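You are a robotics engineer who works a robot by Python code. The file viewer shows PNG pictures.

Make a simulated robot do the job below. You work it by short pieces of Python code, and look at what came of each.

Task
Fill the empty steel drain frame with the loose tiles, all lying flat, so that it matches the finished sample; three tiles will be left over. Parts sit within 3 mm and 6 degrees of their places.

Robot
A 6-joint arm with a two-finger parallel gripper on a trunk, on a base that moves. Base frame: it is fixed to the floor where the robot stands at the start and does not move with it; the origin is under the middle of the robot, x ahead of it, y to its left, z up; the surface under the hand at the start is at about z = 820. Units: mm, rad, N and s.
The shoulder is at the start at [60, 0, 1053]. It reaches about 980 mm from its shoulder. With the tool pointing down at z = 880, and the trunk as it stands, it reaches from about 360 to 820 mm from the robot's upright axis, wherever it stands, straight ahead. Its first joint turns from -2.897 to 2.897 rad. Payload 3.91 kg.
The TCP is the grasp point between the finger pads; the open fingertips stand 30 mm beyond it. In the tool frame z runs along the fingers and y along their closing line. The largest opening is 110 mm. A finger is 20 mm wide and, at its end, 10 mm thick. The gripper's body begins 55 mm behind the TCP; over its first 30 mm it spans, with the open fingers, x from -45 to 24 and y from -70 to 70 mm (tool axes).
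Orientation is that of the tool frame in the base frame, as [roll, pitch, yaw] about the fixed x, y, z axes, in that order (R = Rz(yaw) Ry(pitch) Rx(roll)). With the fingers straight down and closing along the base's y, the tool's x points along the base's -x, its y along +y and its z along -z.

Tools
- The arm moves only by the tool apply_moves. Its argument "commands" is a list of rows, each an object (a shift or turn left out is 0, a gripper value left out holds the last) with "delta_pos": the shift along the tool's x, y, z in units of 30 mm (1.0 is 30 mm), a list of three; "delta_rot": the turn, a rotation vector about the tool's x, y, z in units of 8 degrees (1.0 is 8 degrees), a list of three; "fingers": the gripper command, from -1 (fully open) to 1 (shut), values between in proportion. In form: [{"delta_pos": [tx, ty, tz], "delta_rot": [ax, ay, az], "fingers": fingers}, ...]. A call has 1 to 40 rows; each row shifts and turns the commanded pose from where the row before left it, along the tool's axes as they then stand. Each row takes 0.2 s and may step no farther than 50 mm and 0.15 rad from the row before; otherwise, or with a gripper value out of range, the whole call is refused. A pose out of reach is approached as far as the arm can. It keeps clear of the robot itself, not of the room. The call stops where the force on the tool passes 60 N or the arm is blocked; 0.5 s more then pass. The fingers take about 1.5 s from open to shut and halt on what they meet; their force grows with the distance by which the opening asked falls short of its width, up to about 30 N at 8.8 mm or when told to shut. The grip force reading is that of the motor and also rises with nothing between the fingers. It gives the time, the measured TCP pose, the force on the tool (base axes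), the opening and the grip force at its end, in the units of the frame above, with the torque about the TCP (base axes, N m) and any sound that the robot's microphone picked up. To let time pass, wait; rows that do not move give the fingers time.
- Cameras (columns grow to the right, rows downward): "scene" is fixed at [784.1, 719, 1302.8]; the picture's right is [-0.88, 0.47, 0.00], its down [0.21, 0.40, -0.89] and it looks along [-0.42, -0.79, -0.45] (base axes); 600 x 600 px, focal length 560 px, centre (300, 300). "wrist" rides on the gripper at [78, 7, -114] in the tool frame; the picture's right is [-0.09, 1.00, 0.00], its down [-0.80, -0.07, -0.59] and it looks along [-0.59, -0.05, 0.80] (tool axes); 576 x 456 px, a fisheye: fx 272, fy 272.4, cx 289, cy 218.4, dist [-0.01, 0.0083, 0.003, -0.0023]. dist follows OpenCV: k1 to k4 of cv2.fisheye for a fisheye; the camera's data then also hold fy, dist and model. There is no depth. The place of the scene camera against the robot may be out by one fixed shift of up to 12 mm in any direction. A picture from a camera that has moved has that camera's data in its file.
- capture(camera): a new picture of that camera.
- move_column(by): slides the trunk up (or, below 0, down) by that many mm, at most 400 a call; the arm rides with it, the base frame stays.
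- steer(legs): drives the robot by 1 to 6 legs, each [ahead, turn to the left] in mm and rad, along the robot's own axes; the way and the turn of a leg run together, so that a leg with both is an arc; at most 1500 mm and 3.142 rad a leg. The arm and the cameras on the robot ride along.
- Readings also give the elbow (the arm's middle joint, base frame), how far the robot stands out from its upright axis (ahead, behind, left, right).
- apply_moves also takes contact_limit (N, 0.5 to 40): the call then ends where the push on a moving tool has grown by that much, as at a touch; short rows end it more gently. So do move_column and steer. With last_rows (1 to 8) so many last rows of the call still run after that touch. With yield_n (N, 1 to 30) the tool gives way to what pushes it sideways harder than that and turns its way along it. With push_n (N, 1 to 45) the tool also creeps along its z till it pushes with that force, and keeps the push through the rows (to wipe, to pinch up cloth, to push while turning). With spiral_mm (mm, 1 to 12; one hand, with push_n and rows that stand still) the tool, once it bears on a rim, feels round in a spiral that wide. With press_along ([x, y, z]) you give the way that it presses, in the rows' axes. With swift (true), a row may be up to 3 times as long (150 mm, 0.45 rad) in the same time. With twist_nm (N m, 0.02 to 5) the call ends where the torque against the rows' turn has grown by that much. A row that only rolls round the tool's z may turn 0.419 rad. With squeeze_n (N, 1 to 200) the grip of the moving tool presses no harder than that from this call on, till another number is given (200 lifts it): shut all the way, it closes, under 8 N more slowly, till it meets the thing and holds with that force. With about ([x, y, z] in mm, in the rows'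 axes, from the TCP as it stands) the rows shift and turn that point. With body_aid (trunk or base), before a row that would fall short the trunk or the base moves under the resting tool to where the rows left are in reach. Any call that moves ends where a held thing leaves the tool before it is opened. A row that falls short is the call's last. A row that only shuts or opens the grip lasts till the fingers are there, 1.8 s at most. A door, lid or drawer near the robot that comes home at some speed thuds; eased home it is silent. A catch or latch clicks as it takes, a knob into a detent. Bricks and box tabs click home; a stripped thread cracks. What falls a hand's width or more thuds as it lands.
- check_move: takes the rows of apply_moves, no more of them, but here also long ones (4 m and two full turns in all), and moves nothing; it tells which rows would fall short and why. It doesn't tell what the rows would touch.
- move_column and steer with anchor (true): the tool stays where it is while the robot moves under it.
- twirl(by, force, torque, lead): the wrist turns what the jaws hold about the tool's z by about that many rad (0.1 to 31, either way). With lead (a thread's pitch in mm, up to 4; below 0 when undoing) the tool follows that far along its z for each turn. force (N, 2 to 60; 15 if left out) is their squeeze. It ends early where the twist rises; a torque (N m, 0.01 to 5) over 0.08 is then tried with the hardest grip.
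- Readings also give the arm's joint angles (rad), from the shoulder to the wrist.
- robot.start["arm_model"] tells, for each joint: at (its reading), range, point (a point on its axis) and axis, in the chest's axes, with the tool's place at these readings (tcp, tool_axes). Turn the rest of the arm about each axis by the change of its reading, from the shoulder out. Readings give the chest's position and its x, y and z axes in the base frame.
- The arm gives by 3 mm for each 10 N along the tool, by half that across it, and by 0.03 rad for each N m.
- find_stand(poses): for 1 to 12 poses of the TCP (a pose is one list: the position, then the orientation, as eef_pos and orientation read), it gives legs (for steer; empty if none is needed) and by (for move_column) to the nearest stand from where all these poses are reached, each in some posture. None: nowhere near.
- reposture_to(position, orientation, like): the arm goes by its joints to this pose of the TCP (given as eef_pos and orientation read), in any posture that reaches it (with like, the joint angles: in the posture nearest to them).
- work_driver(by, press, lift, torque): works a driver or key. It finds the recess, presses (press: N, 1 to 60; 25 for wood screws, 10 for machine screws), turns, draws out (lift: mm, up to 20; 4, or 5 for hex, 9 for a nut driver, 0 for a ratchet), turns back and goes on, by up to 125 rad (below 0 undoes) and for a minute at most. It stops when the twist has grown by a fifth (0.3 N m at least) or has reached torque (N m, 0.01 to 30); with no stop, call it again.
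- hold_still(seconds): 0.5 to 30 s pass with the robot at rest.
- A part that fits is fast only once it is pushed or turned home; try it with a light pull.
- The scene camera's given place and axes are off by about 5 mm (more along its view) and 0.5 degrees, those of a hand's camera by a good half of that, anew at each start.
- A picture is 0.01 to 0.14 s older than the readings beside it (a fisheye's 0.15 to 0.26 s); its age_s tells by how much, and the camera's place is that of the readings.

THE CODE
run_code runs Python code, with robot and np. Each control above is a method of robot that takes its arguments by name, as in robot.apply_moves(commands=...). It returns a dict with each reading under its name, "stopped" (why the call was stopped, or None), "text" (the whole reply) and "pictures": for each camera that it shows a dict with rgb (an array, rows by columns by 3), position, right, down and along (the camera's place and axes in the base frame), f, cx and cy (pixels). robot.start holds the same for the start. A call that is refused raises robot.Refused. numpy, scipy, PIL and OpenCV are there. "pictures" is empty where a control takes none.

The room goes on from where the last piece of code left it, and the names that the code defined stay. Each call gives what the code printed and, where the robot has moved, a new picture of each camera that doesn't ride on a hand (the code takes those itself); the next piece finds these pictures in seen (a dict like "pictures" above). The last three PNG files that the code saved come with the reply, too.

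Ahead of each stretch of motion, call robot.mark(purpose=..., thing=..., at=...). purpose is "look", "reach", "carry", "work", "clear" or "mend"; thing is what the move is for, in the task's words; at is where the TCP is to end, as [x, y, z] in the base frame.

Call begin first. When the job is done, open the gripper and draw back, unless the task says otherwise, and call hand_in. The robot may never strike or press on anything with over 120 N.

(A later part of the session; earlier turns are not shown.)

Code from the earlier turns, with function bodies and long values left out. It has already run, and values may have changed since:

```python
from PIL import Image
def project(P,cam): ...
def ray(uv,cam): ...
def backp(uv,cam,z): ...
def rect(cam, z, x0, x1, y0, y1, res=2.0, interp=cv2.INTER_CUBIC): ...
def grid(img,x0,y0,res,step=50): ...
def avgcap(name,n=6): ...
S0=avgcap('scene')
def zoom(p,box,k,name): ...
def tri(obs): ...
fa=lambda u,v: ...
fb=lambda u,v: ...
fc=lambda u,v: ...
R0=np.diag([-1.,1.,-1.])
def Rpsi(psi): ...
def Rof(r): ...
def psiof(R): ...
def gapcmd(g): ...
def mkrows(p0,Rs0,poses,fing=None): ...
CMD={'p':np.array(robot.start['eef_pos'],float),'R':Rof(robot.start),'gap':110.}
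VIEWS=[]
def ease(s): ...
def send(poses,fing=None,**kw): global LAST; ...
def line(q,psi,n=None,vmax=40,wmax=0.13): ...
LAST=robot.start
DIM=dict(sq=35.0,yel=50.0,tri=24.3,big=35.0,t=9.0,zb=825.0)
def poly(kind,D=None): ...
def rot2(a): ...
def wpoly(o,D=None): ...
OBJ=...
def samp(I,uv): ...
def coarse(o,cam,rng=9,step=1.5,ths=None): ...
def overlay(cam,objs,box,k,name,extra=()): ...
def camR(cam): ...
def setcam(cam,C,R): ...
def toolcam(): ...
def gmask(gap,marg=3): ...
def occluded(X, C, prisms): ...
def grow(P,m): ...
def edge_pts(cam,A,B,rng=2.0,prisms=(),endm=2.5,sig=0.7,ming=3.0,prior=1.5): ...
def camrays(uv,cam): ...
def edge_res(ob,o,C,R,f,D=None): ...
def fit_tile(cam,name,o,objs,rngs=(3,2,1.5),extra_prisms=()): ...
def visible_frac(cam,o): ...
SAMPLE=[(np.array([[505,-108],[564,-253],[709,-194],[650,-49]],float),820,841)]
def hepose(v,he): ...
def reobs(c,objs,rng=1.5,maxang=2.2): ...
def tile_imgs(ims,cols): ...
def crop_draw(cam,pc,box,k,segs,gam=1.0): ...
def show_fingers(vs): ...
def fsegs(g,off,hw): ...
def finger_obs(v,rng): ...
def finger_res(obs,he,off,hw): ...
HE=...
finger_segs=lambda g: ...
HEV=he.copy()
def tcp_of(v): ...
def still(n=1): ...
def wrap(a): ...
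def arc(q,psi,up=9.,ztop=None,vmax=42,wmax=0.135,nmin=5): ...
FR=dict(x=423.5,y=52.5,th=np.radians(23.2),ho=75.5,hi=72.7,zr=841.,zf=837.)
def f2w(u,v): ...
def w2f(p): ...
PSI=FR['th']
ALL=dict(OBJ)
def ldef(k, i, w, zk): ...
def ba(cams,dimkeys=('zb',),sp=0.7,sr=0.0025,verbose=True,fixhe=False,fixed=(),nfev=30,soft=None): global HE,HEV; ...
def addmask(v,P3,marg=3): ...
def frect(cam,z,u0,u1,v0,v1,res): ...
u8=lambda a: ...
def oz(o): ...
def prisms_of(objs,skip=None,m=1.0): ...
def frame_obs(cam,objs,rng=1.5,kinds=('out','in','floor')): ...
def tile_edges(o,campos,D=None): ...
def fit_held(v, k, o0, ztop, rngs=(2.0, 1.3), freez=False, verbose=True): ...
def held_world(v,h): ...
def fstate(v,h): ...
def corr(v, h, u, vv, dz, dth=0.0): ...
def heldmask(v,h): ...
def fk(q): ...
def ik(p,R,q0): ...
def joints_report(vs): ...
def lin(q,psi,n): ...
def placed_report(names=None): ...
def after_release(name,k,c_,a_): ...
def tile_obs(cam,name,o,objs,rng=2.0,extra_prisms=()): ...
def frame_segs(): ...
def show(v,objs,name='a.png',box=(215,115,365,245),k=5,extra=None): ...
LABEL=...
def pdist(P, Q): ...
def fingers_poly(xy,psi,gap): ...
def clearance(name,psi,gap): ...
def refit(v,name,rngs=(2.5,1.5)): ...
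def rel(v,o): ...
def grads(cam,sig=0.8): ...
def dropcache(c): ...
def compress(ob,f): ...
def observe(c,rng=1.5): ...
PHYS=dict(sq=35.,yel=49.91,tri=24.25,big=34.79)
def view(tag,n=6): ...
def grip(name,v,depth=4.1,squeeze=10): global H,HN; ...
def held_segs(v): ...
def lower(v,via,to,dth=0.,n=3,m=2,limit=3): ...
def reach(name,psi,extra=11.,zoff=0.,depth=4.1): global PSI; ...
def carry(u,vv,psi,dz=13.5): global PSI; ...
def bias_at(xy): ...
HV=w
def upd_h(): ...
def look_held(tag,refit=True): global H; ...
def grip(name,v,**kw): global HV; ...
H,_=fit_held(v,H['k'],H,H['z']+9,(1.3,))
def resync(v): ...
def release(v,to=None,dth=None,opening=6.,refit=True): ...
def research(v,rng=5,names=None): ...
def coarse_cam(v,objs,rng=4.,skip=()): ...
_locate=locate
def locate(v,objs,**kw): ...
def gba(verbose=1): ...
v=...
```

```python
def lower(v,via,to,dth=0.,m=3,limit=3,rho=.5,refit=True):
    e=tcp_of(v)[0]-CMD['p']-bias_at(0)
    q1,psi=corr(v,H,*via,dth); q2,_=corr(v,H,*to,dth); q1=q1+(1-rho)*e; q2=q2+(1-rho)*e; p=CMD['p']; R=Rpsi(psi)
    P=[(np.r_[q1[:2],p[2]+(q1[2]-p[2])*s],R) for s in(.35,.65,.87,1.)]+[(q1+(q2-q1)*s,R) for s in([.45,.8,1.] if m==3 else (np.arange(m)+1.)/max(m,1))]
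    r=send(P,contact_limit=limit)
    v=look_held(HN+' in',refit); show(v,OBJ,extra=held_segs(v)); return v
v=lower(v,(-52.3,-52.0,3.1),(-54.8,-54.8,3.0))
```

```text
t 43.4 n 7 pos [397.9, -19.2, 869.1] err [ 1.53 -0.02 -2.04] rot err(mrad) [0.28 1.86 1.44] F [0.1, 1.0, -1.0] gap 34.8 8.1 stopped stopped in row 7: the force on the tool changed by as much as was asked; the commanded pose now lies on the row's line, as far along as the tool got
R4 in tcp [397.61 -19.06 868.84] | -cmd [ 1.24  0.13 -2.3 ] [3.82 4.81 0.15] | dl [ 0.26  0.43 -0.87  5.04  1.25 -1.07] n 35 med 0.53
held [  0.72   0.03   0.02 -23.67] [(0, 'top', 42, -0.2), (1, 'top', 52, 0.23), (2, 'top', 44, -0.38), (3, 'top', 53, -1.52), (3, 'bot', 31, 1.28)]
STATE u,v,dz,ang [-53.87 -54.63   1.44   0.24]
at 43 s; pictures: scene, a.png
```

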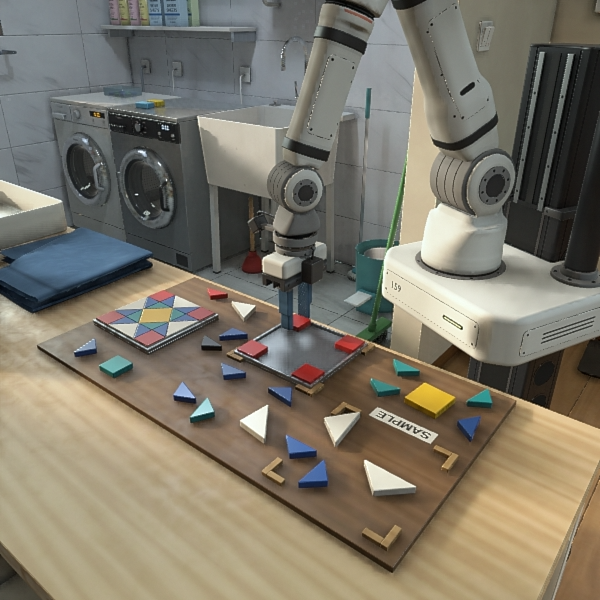

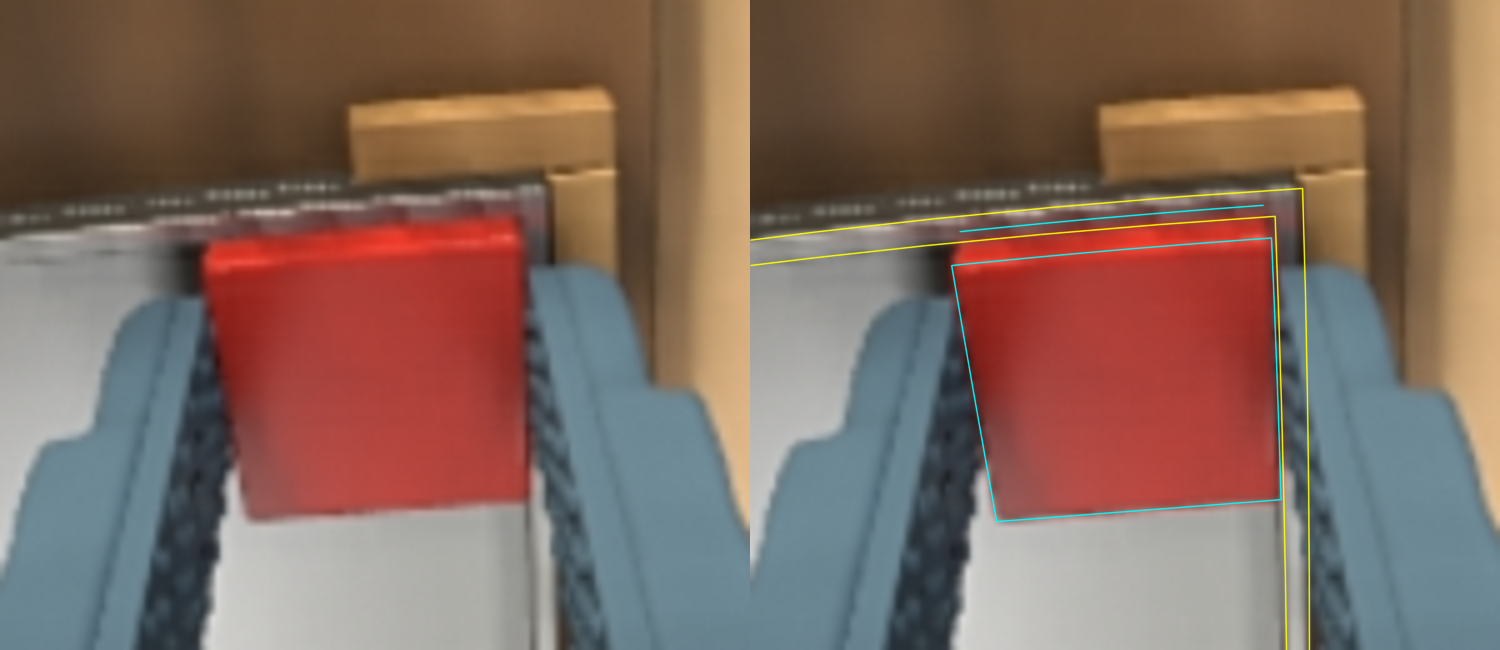

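```python
v=release(v,(-54.7,-54.5,1.7),refit=False)
```

```text
t 44.3 n 2 pos [397.8, -17.2, 871.4] err [2.25 2.19 0.  ] rot err(mrad) [0.28 1.86 1.44] F [0.2, -0.5, -0.1] gap 34.8 8.4 stopped None
R4 in2 tcp [397.88 -18.31 870.27] | -cmd [ 2.33  1.08 -1.12] [2.87 5.09 0.84] | dl [ 0.22 -0.5  -1.37  1.66  1.34 -1.78] n 34 med 0.48
held [  1.03  -0.13  -0.1  -23.64] [(0, 'top', 35, -0.39), (1, 'top', 51, -0.2), (2, 'top', 44, -0.32), (3, 'top', 59, -1.11), (3, 'bot', 55, -0.08)]
STATE u,v,dz,ang [-53.32 -54.01   2.86   0.28]
t 44.9 n 1 pos [397.9, -17.2, 871.1] err [ 2.35  2.19 -0.3 ] rot err(mrad) [0.28 1.86 1.44] F [0.3, 0.2, 0.8] gap 41.1 0.1 stopped None
R4p [-53.32 -53.17] 0.05 sd [0.1  0.15 0.32]
[(0, 'top', 46, -0.01), (1, 'top', 51, 0.06), (2, 'top', 45, -0.08), (3, 'top', 57, 1.08)]
rms 1.02 med 0.46 2632 it 19 HE [ 0.04 -1.78  2.35  4.8  -1.67  4.47] sd [0.12 0.16 0.38 0.52 0.7  0.88] [  78.43    6.94 -110.56]
{'zb': (830.89, 0.41), 'ho': (75.38, 0.05), 'hi': (72.22, 0.06), 'zr': (839.71, 0.42), 'zf': (834.86, 0.42)} F [424.87  53.2   23.42]
R1p [ 54.87 -54.58] -0.01 sd [0.2  0.23 0.13]
R2p [54.61 54.63] 0.22 sd [0.22 0.23 0.17]
R3p [-54.43  54.73] 0.20 sd [0.24 0.28 0.36]
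R4p [-53.33 -53.16] 0.05 sd [0.23 0.27 0.33]
at 45 s; pictures: scene, a.png
```

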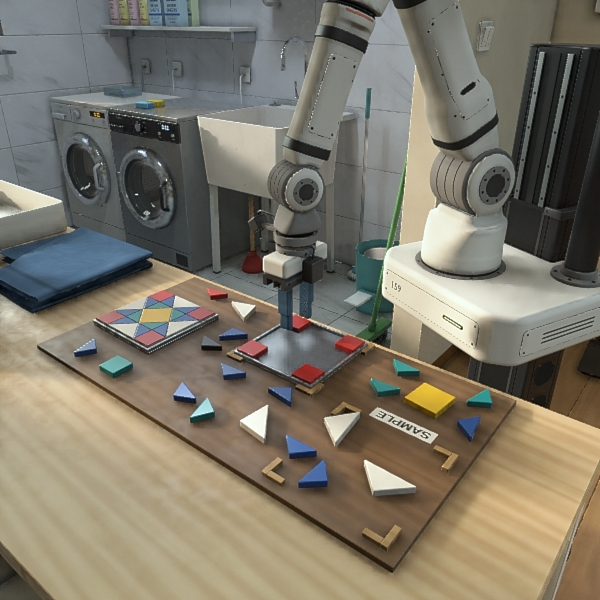

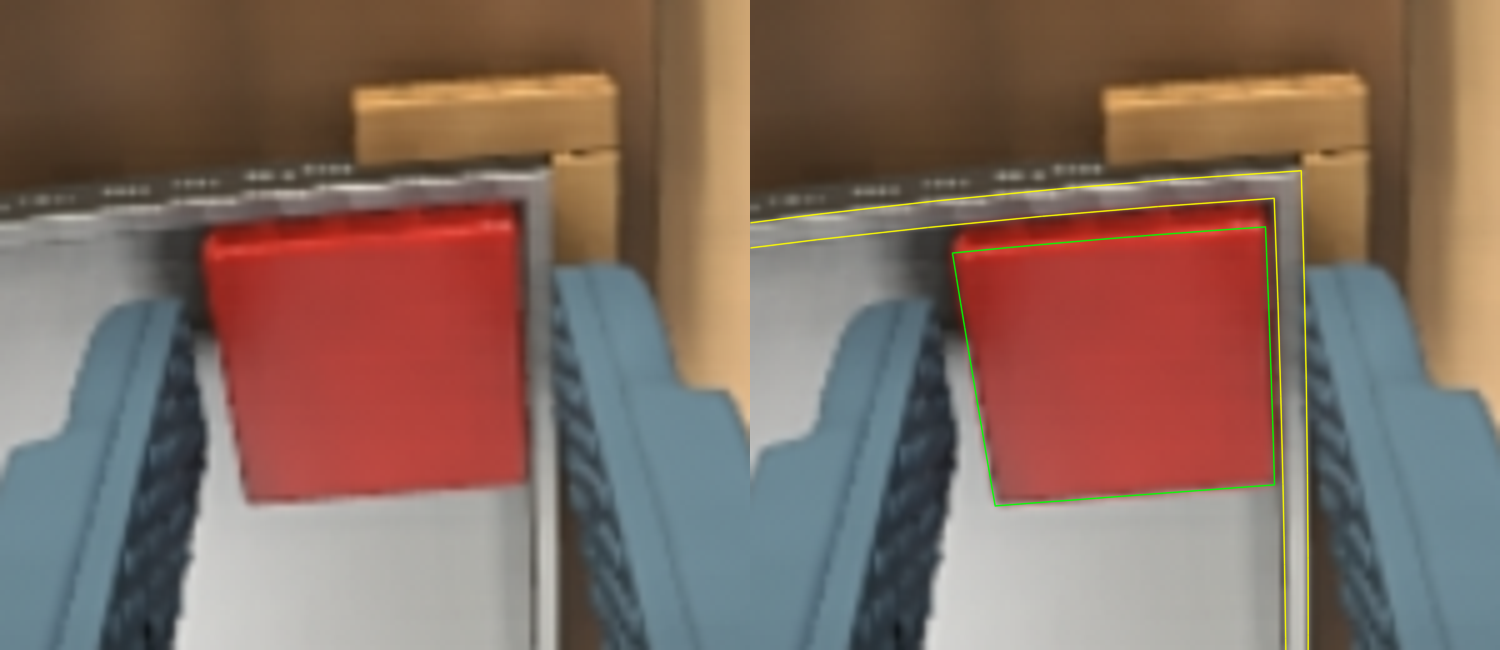

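```python
CMD['p']=CMD['p']+[1.0,1.3,0]
for w in VIEWS[-2:]: w['cmd']=w['cmd']+[1.0,1.3,0]
def reach(name,psi,extra=11.,zoff=0.,depth=3.9):
    global PSI
    o=OBJ[name]; g=DIM[o['k']]+extra; b=bias_at(0); print('clearance',clearance(name,psi,g),'bias',b); q=np.array([o['x'],o['y'],DIM['zb']+9-depth+30+zoff])-b
    robot.mark(purpose='reach',thing=LABEL[name[0]],at=[round(o['x']),round(o['y']),round(DIM['zb']+9-depth+30)])
    if zoff: P=arc(q,psi)
    else: P=arc(q+[0,0,15],psi)+[(q+[0,0,d],Rpsi(psi)) for d in(7,2,0)]
    send(P,[None]+[gapcmd(g)]*(len(P)-1)); PSI=psi
    return look_at(name)
def look_at(name):
    v=view(name+' at'); locate(v,OBJ); gba(0); observe(v,1.3); gba(0); d,a=rel(v,OBJ[name]); print('tile in hand frame',d[:2],'depth %.2f'%(d[2]+30),'ang %.2f'%np.degrees(a)); show(v,OBJ); return v
def grip(name,v,depth=4.1,squeeze=10,tol=(3.3,5.0)):
    global H,HN,HV
    o=OBJ[name]
    for it in range(2):
        d,a=rel(v,o); dd=d[2]+30
        if tol[0]<dd<tol[1] and abs(d[0])<3 and abs(d[1])<3: break
        mv=np.array([d[0]*.8*(abs(d[0])>1.5),d[1]*.8*(abs(d[1])>1.5),(dd-depth)*.85]); n=int(np.clip(np.ceil(abs(mv[2])/.6),2,5))
        send(lin(CMD['p']+(CMD['R']@R0)@mv,psiof(CMD['R']),n),gapcmd(DIM[o['k']]+6) if it==0 else None); v=look_at(name)
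    d,a=rel(v,o); send(still(1),1.0,squeeze_n=squeeze)
    OBJ.pop(name); w=view(name+' grip'); tri_=o['k'] in('tri','big')
    h=dict(k=o['k'],x=d[0],y=0.,th=np.round(a/np.pi)*np.pi if tri_ else 0.,z=-35.); heldmask(w,h); locate(w,OBJ); gba(0); observe(w,1.3); gba(0)
    zt=DIM['zb']+9-tcp_of(w)[0][2]; h['x']=rel(w,o)[0][0]
    H,c=fit_held(w,o['k'],h,zt,(3.,2.,1.3)); hz,_=fit_held(w,o['k'],H,zt,(1.3,),freez=True,verbose=False); print('depth %.2f (by size %.2f)'%(zt+30,hz['z']+39)); HN=name; HV=w
    show(c,{'h':H},'b.png'); return w
v=reach('W1',OBJ['W1']['th'])
```

```text
clearance [(22.2, 'sample'), (49.5, 'B1')] bias [ 0.94 -0.41 -0.6 ]
t 47.3 n 10 pos [447.9, -115.1, 865.2] err [ 0.68 -4.19 -1.38] rot err(mrad) [ 1.04  0.53 -0.79] F [0.9, -0.5, 0.7] gap 45.9 0.1 stopped None
W1 at tcp [ 447.76 -112.31  865.76] | -cmd [ 0.53 -1.4  -0.82] [ 7.15  1.36 -2.77] | dl [-0.27  0.72 -0.28  3.73  2.15 -1.01] n 14 med 0.65
tile in hand frame [ 0.83 -0.39] depth 4.12 ang 0.16
at 47 s; pictures: scene, a.png
```

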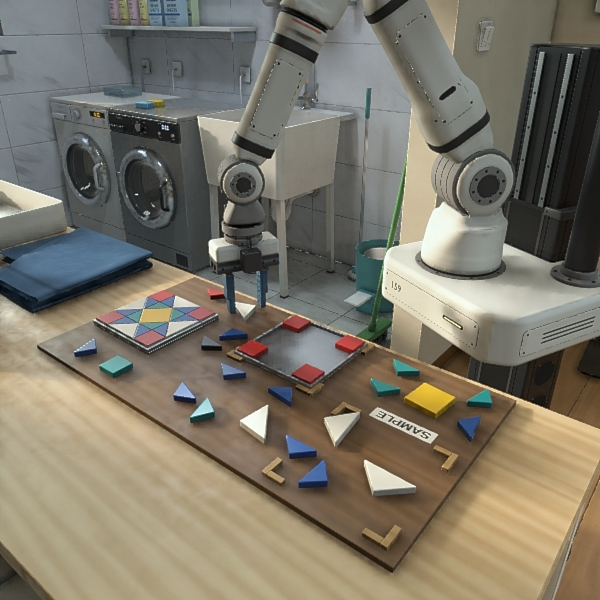

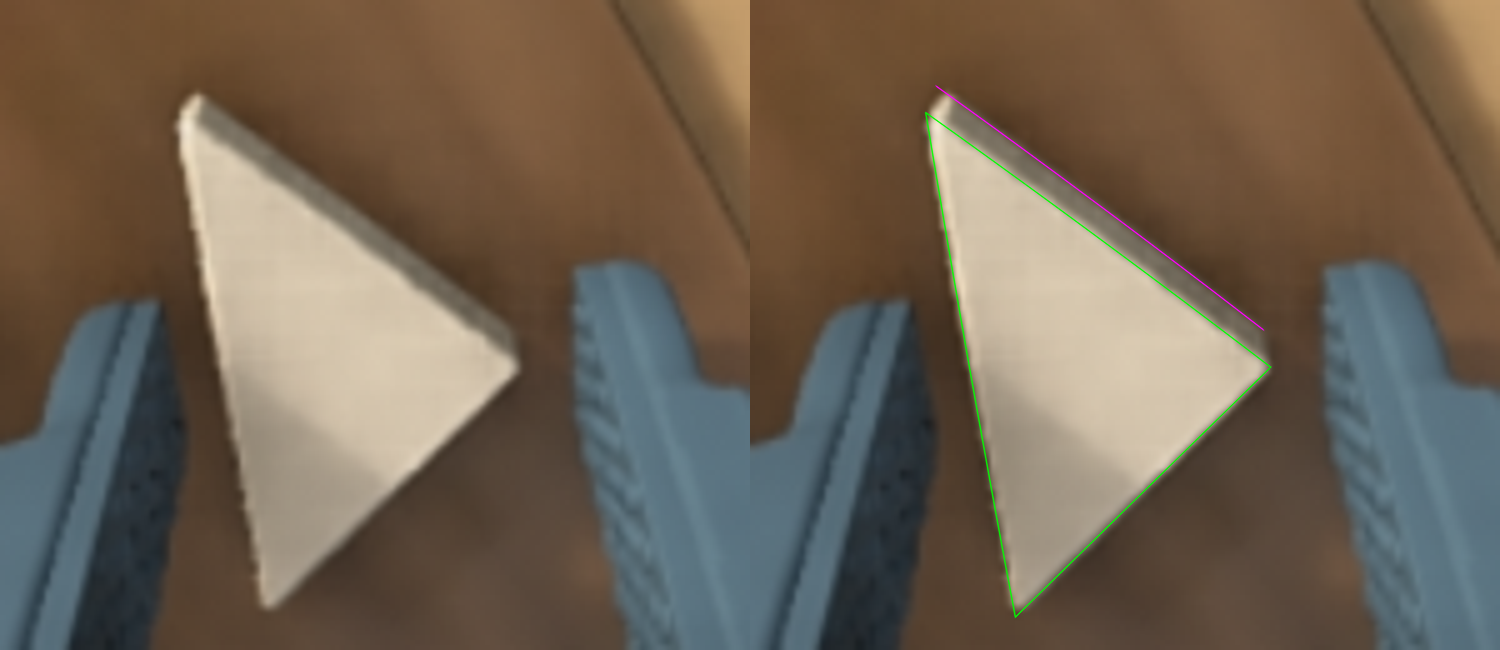

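```python
w=grip('W1',v)
```

```text
t 48.7 n 1 pos [448.4, -113.3, 865.8] err [ 1.18 -2.39 -0.78] rot err(mrad) [ 1.04  0.53 -0.79] F [-1.4, -0.1, 0.4] gap 34.2 7.9 stopped None
W1 grip tcp [ 446.62 -114.72  867.42] | -cmd [-0.6  -3.81  0.84] [3.19 4.79 0.28] | dl [-0.18 -0.29  1.13 -0.46  4.88  3.72] n 12 med 0.56
held [  2.72   0.17  -0.29 -27.27] [(0, 'top', 96, 0.39), (1, 'top', 65, 0.21), (2, 'top', 79, 0.33), (2, 'bot', 75, 0.07)]
depth 2.73 (by size 4.11)
at 49 s; pictures: scene, b.png
```

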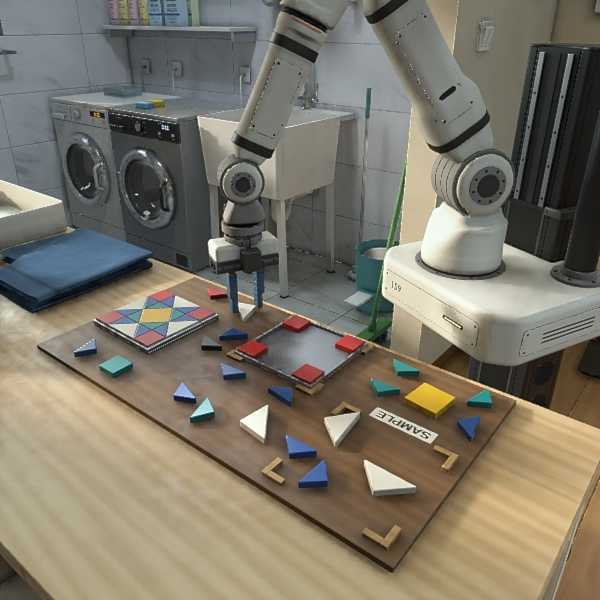

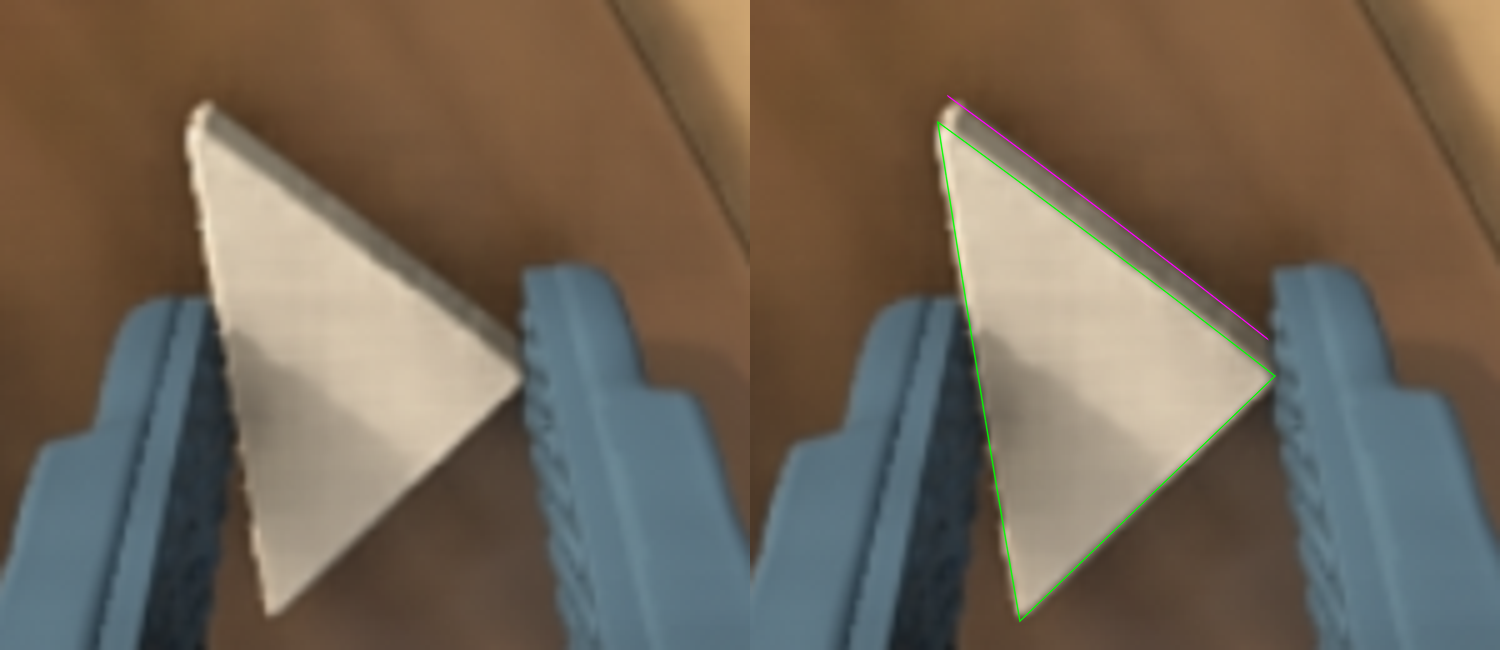

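```python
def tie_held(w,name):
    global H
    c=dict(w); setcam(c,R0@HE['p'],R0@HE['R']); c['mask']=gmask(w['gap']+3.5,0); n=name+'g'
    cc,a=held_world(w,H); ALL[n]=dict(k=H['k'],x=float(cc[0]),y=float(cc[1]),th=float(a))
    w['obs']=[b for b in w['obs'] if b['name']!=n]+[dict(compress(b,272),name=n) for b in tile_obs(c,'h',H,{},1.5)]
    gba(0); upd_h(); H,_=fit_held(w,H['k'],H,H['z']+9,(1.5,1.3)); print('depth tied %.2f'%(H['z']+39),'tcp-cmd',tcp_of(w)[0]-w['cmd'],'dl',w['dl']*[1,1,1,1e3,1e3,1e3])
tie_held(w,'W1')
overlay(w,OBJ,(0,0,576,330),3,'b.png',frame_segs())
```

```text
held [  2.29   0.16  -0.3  -26.45] [(0, 'top', 96, 0.14), (1, 'top', 66, 0.11), (2, 'top', 79, 0.31), (2, 'bot', 75, 0.02)]
depth tied 3.55 tcp-cmd [-0.44 -3.97 -0.24] dl [-0.38 -0.48 -0.01 -0.27  1.17  4.4 ]
at 49 s; pictures: b.png
```

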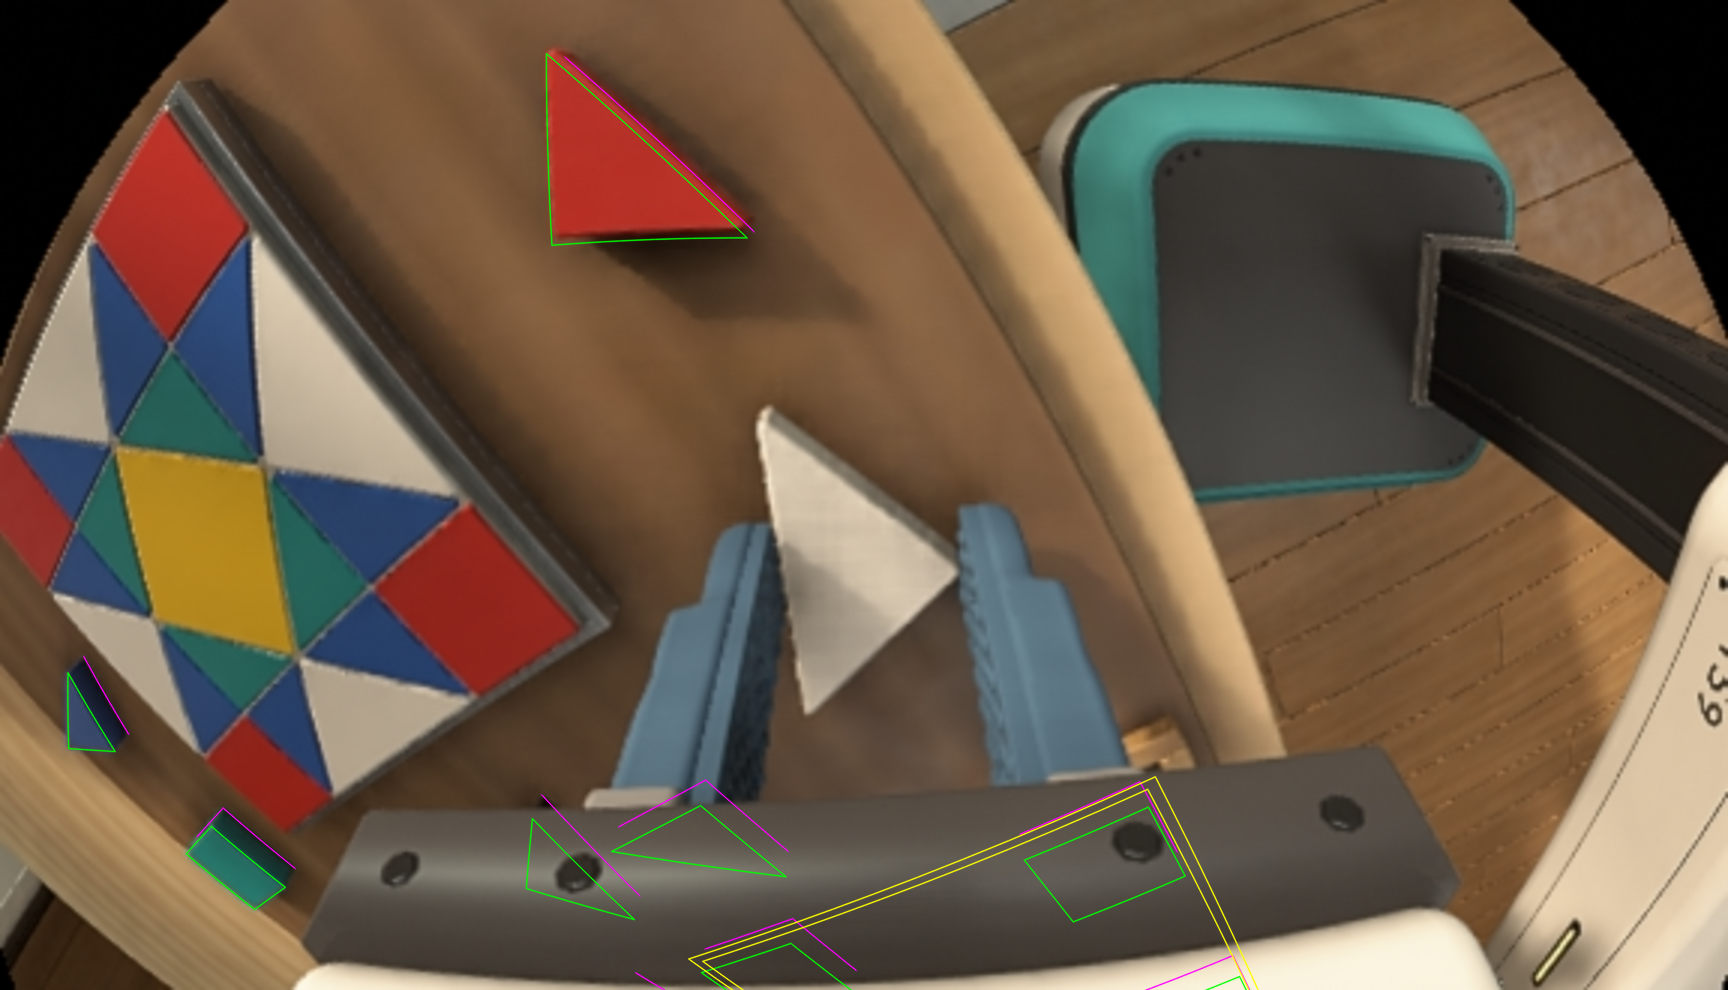

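```python
for u in VIEWS[-2:]:
    keep=[b for b in u['obs'] if b['name'].endswith('g')]; research(u,4); u['obs']+=keep
gba(0)
for u in VIEWS[-2:]: print(u['tag'],tcp_of(u)[0]-u['cmd'],u['dl']*[1,1,1,1e3,1e3,1e3],[(b['name'],b['i'],b['w'],round(float(b['res'].mean()),2)) for b in u['obs']])
tie_held(w,'W1')
v=carry(0.5,-52,FR['th'],dz=12.5)
```

```text
W1 [ 0.41 -1.28  0.09] 0.18 | Xr [ 0.74 -1.18 -0.09] 0.19 | 
Xr [ 0.04 -1.29 -0.23] 0.23 | 
W1 at [ 0.52 -1.49 -0.71] [-0.56  0.8  -0.08  2.42  0.41 -2.23] [('W1', 0, 'top', -0.04), ('W1', 1, 'top', -0.04), ('W1', 2, 'top', 0.42), ('W1', 2, 'bot', -0.0), ('Xr', 1, 'top', 0.04), ('Xr', 2, 'top', 0.07)]
W1 grip [ 0.61 -2.49 -0.97] [ 0.24  0.86 -0.89  1.42 -0.14  0.62] [('Xr', 0, 'top', 0.21), ('Xr', 0, 'bot', 0.08), ('Xr', 1, 'top', 0.04), ('Xr', 2, 'top', 0.05), ('W1g', 0, 'top', -0.01), ('W1g', 1, 'top', -0.01), ('W1g', 2, 'top', 0.34), ('W1g', 2, 'bot', -0.03)]
held [  1.94   0.19  -0.33 -25.76] [(0, 'top', 97, -0.03), (1, 'top', 66, -0.03), (2, 'top', 80, 0.27), (2, 'bot', 76, -0.04)]
depth tied 4.24 tcp-cmd [ 0.62 -2.49 -0.97] dl [ 0.24  0.86 -0.89  1.43 -0.14  0.61]
t 52.1 n 15 pos [444.8, 3.8, 881.6] err [ 1.39 -1.6  -1.09] rot err(mrad) [0.54 0.24 1.66] F [-0.1, 1.7, 0.2] gap 34.3 7.8 stopped None
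W1 over tcp [444.59   3.98 882.16] | -cmd [ 1.18 -1.42 -0.53] [-0.79 -4.28 -0.74] | dl [ 0.11  0.97  0.46 -2.54 -2.05 -0.96] n 42 med 0.53
held [  2.     0.16  -0.32 -25.78] [(0, 'top', 97, 0.13), (1, 'top', 66, 0.07), (2, 'top', 79, -0.39), (2, 'bot', 73, 0.13)]
STATE u,v,dz,ang [  0.6  -52.91  12.63  -0.37]
at 52 s; pictures: scene, a.png
```

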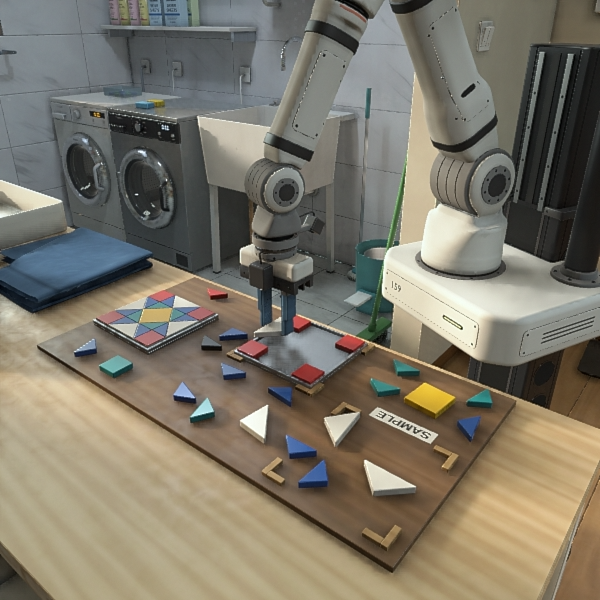

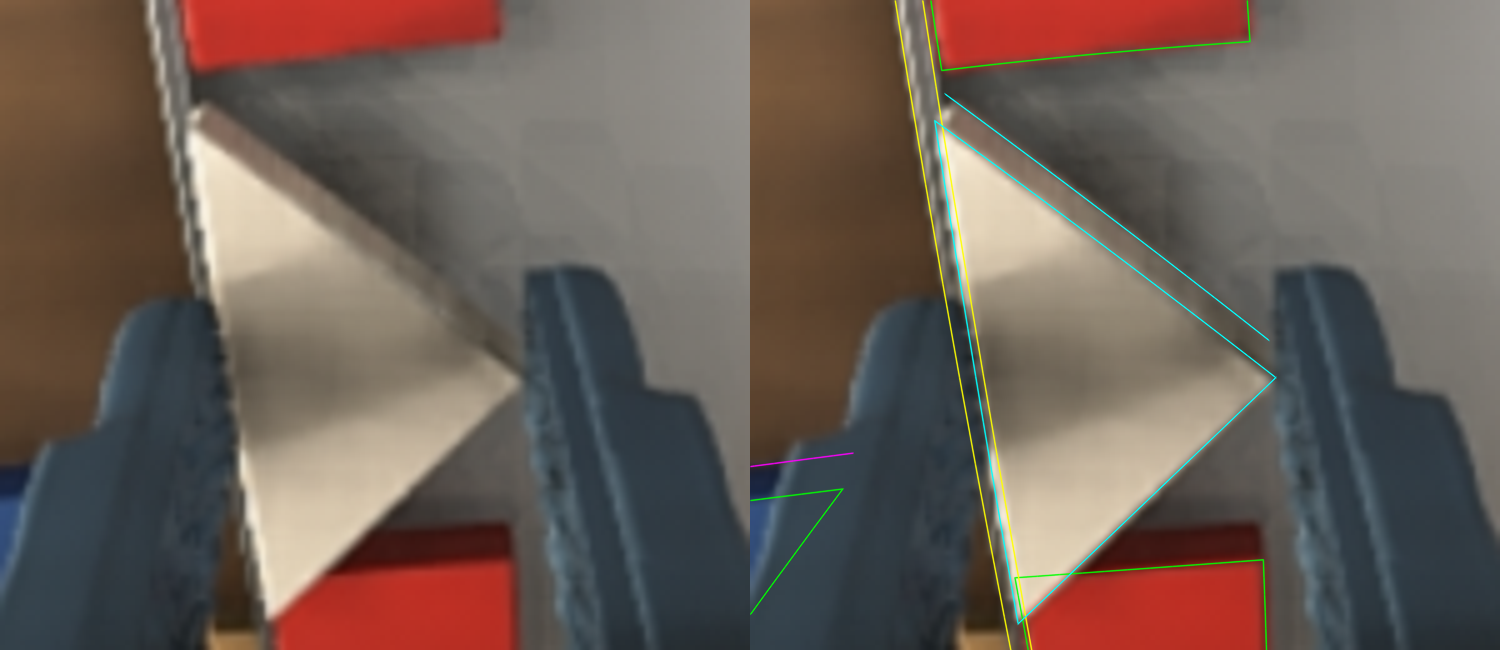

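```python
_send=send
def send(poses,fing=None,**kw):
    p0=CMD['p'].copy(); r=_send(poses,fing,**kw)
    if r['stopped']:
        import re; m=re.search(r'row (\d+)',r['stopped']); i=int(m.group(1))-1 if m else len(poses)-1
        a=p0 if i==0 else np.array(poses[i-1][0]); b=np.array(poses[i][0]); L=np.linalg.norm(b-a); e=np.array(r['eef_pos'])-np.array([.9,-.7,-.7])
        t=(e-a)@(b-a)/L if L>1e-6 else 0; CMD['p']=a+(b-a)/max(L,1e-6)*np.clip(t,-1.5,L); CMD['R']=poses[i][1]
    return r
def nudge(v,to,dth=None,refit=False,gain=1.,limit=5):
    q,psi=corr(v,H,*to,dth or 0.); q=CMD['p']+(q-CMD['p'])*gain; n=int(np.clip(np.ceil(np.linalg.norm(q-CMD['p'])/.7),2,6))
    send(lin(q,psi if dth is not None else psiof(CMD['R']),n),contact_limit=limit)
    v=look_held(HN+' in',refit); show(v,OBJ,extra=held_segs(v)); return v
def release(v,opening=6.):
    c_,a_=held_world(v,H); robot.mark(purpose='clear',thing=LABEL[HN[0]],at=CMD['p'].round().tolist())
    send(still(1),gapcmd(DIM[H['k']]+opening))
    w=after_release(HN,H['k'],c_,a_); w['objs']=dict(OBJ); gba(); placed_report(); show(w,OBJ); return w
v=lower(v,(0.7,-52.2,1.4),(0.4,-55.0,1.2),refit=False)
```

```text
t 53.8 n 7 pos [445.6, 1.7, 869.7] err [ 1.43 -1.35 -1.61] rot err(mrad) [ 1.75 -2.51 -2.81] F [-0.4, 3.1, -0.2] gap 34.3 7.8 stopped None
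W1 in tcp [445.46   2.27 870.09] | -cmd [ 1.28 -0.78 -1.22] [ 1.53 -4.83 -4.5 ] | dl [ 0.08  1.49  0.49 -2.88 -1.33 -0.33] n 39 med 0.53
held [  2.07   0.17  -0.25 -25.79] [(0, 'top', 97, 0.13), (1, 'top', 66, 0.07), (2, 'top', 80, -0.32), (2, 'bot', 75, 0.12)]
STATE u,v,dz,ang [  0.79 -54.73   0.59  -0.22]
at 54 s; pictures: scene, a.png
```

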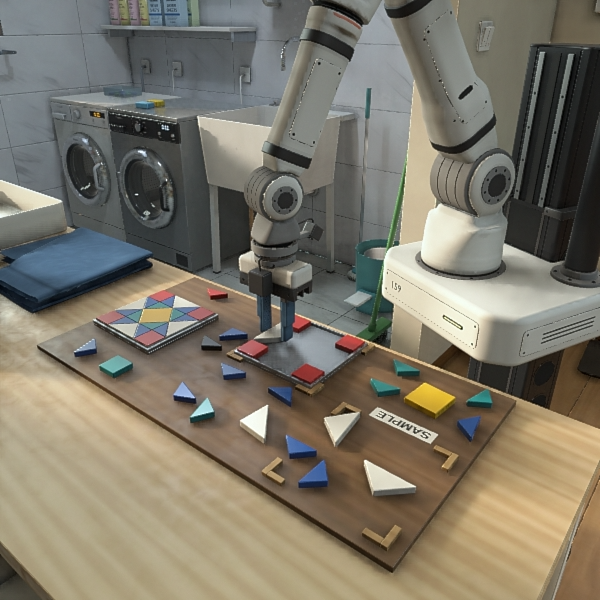

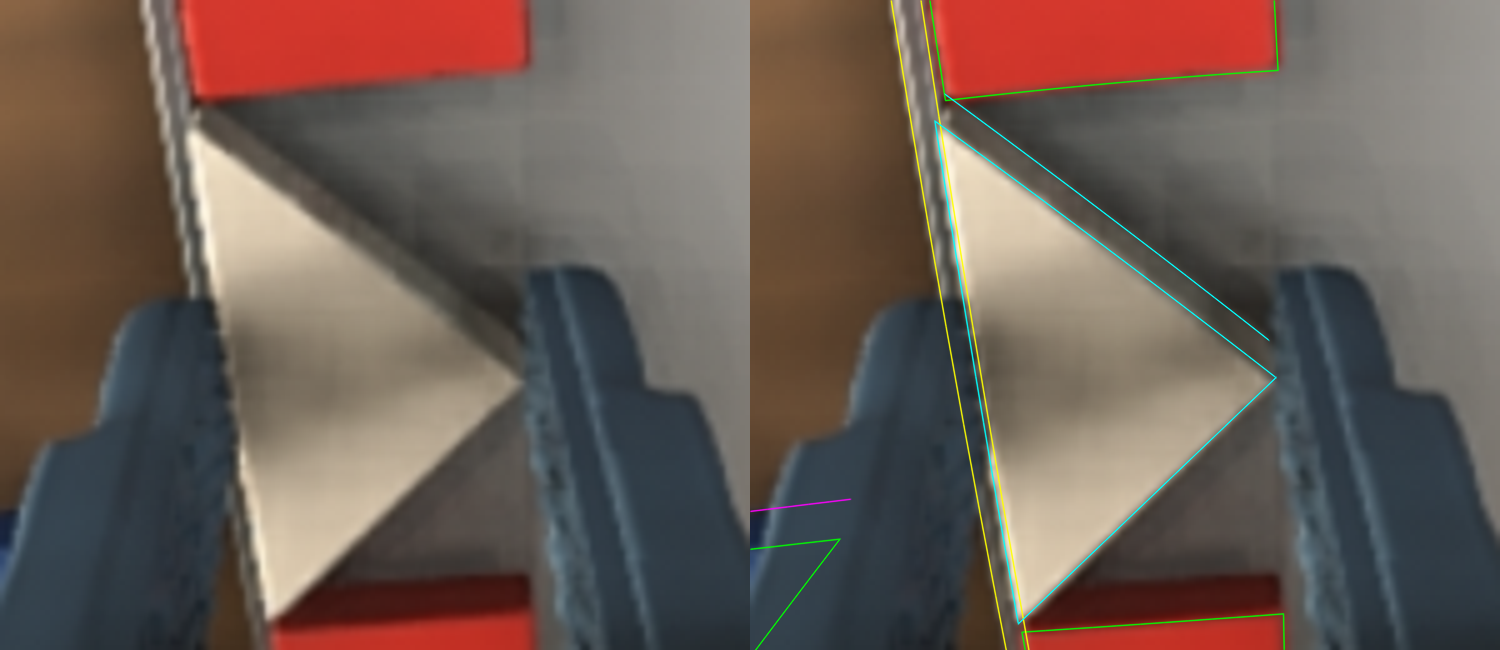

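```python
v=release(v); Image.open('a.png').save('c.png')
if np.abs(w2f([OBJ['W1p']['x'],OBJ['W1p']['y']])-[0.5,-54.5]).max()<1.5: v=reach('W3',wrap(OBJ['W3']['th']+np.pi))
```

```text
t 54.3 n 1 pos [445.6, -0.7, 869.2] err [ 1.43 -3.75 -2.11] rot err(mrad) [ 1.75 -2.51 -2.81] F [-1.0, -0.8, 0.1] gap 41.0 0.0 stopped None
W1p [  0.26 -54.62] 0.10 sd [0.09 0.08 0.19]
[(0, 'top', 96, 0.18), (1, 'top', 66, 0.01), (2, 'top', 80, -0.29), (2, 'bot', 72, 0.05)]
rms 1.01 med 0.47 2924 it 16 HE [ 0.1  -1.82  2.43  4.64 -2.02  4.14] sd [0.11 0.16 0.38 0.49 0.68 0.86] [  78.42    7.   -110.46]
{'zb': (830.76, 0.4), 'ho': (75.44, 0.04), 'hi': (72.31, 0.05), 'zr': (839.55, 0.41), 'zf': (834.69, 0.4)} F [424.87  53.09  23.44]
R1p [ 54.89 -54.63] 0.04 sd [0.19 0.21 0.12]
R2p [54.59 54.72] 0.19 sd [0.21 0.21 0.15]
R3p [-54.43  54.82] 0.42 sd [0.21 0.24 0.21]
R4p [-53.49 -53.19] 0.23 sd [0.2  0.22 0.18]
W1p [  0.26 -54.61] 0.10 sd [0.21 0.22 0.2 ]
clearance [(15.9, 'B5'), (18.0, 'T4')] bias [ 0.93 -0.9  -0.73]
t 57.0 n 12 pos [565.4, 182.0, 864.8] err [ 0.91 -1.37 -1.79] rot err(mrad) [-2.26  4.2  -2.85] F [-0.6, -0.3, -0.1] gap 46.2 0.0 stopped None
W3 at tcp [566.83 182.   866.09] | -cmd [ 2.34 -1.37 -0.51] [-1.19  0.33 -4.68] | dl [ 1.01  0.56  0.18 -0.47 -1.77 -2.05] n 21 med 1.01
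tile in hand frame [-0.33  1.5 ] depth 3.64 ang -179.88
at 57 s; pictures: scene, c.png, a.png
```

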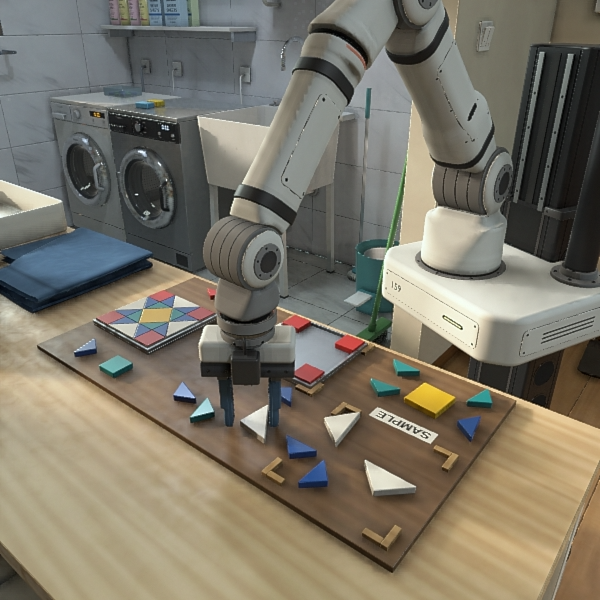

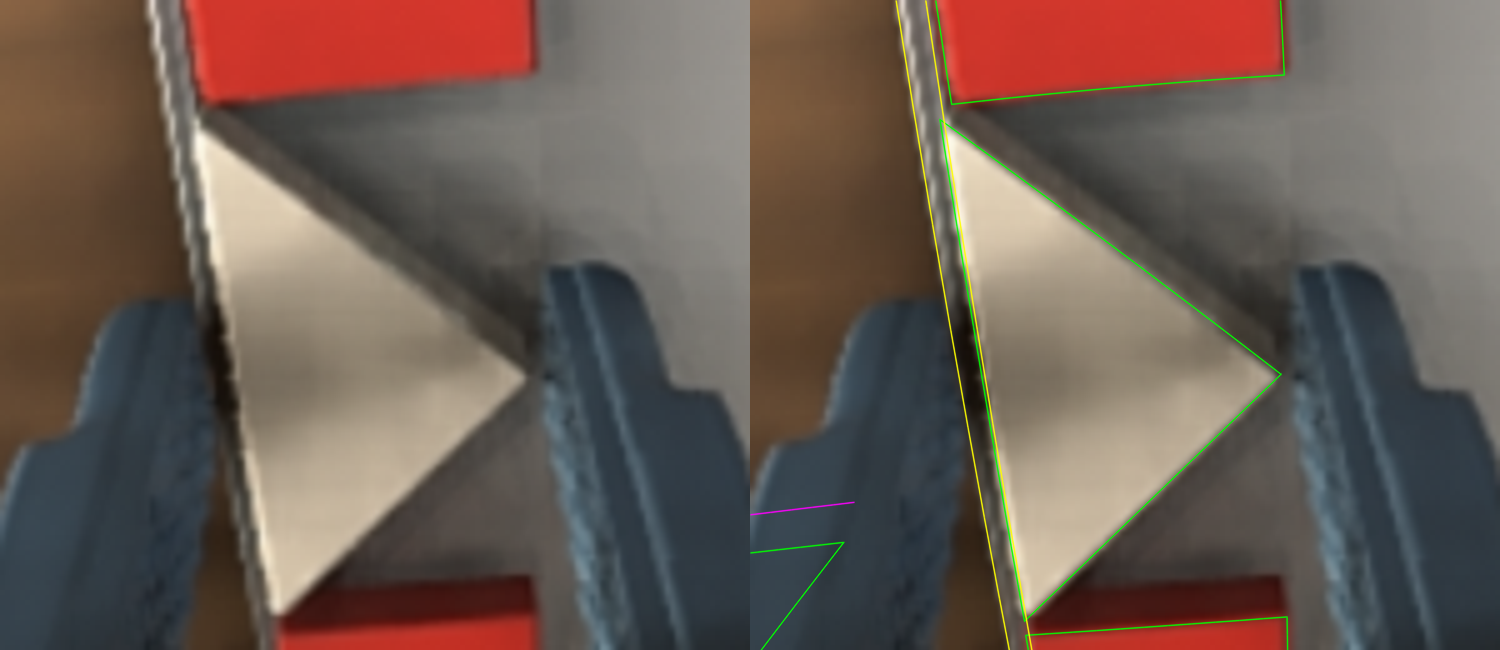

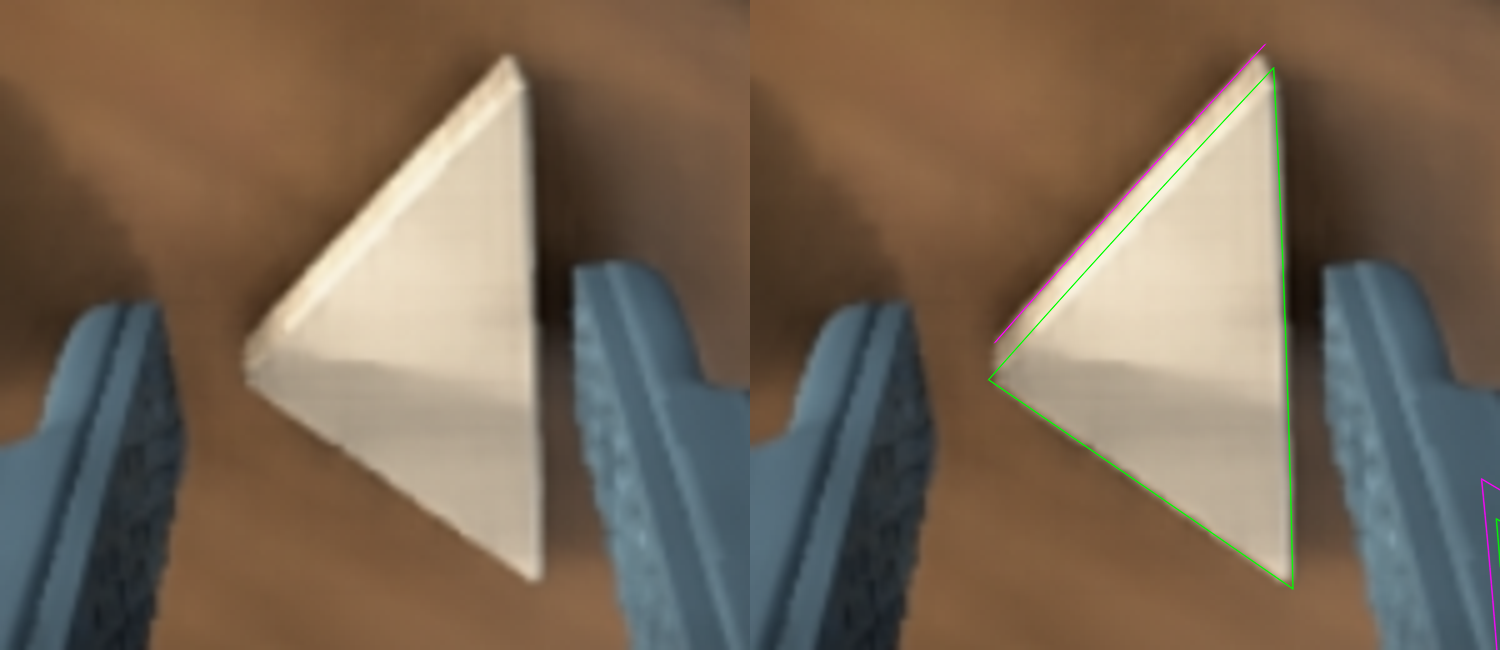

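```python
def take(name,v,**kw):
    w=grip(name,v,**kw); tie_held(w,name); ok=abs(LAST['finger_gap']-PHYS[H['k']]+.5)<1.5; print('held ok',ok); return ok
if take('W3',v): v=carry(0.1,52,FR['th'],dz=12.5)
```

```text
t 58.6 n 1 pos [565.4, 182.3, 865.1] err [ 0.91 -1.07 -1.49] rot err(mrad) [-2.26  4.2  -2.85] F [-0.8, -0.5, 0.7] gap 34.4 8.7 stopped None
W3 grip tcp [566.44 182.   865.55] | -cmd [ 1.95 -1.38 -1.04] [-2.26  0.84 -3.85] | dl [ 0.73  0.34 -0.66 -1.41 -1.68 -1.1 ] n 17 med 0.75
held [   0.01   -0.29 -179.84  -25.85] [(0, 'top', 99, -0.2), (1, 'top', 76, 0.2), (1, 'bot', 75, -0.05), (2, 'top', 69, -0.07)]
depth 4.15 (by size 3.54)
held [   0.04   -0.3  -179.84  -25.91] [(0, 'top', 99, -0.18), (1, 'top', 76, 0.2), (1, 'bot', 75, -0.05), (2, 'top', 69, -0.06)]
depth tied 4.09 tcp-cmd [ 1.91 -1.36 -0.98] dl [ 0.64  0.21 -0.7  -0.15 -2.17 -1.05]
held ok True
t 61.2 n 10 pos [403.6, 101.3, 884.2] err [ 0.61 -0.74  1.4 ] rot err(mrad) [-3.82 -2.74 -3.85] F [-0.6, -0.8, -0.4] gap 23.1 0.1 stopped stopped in row 10: the held thing left the tool; the commanded pose is now the measured one
W3 over tcp [403.18 101.48 883.32] | -cmd [ 0.19 -0.55 -1.58] [-1.39 -7.52 -5.79] | dl [-0.57  0.   -0.91  1.49 -2.94  1.16] n 41 med 0.69
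held [  -0.78    0.17 -180.31  -25.9 ] [(0, 'top', 31, 0.03), (1, 'top', 12, 0.27), (1, 'bot', 21, 0.46), (2, 'top', 53, 0.05)]
STATE u,v,dz,ang [-1.12 53.07 13.75 -0.64]
at 61 s; pictures: scene, b.png, a.png
```

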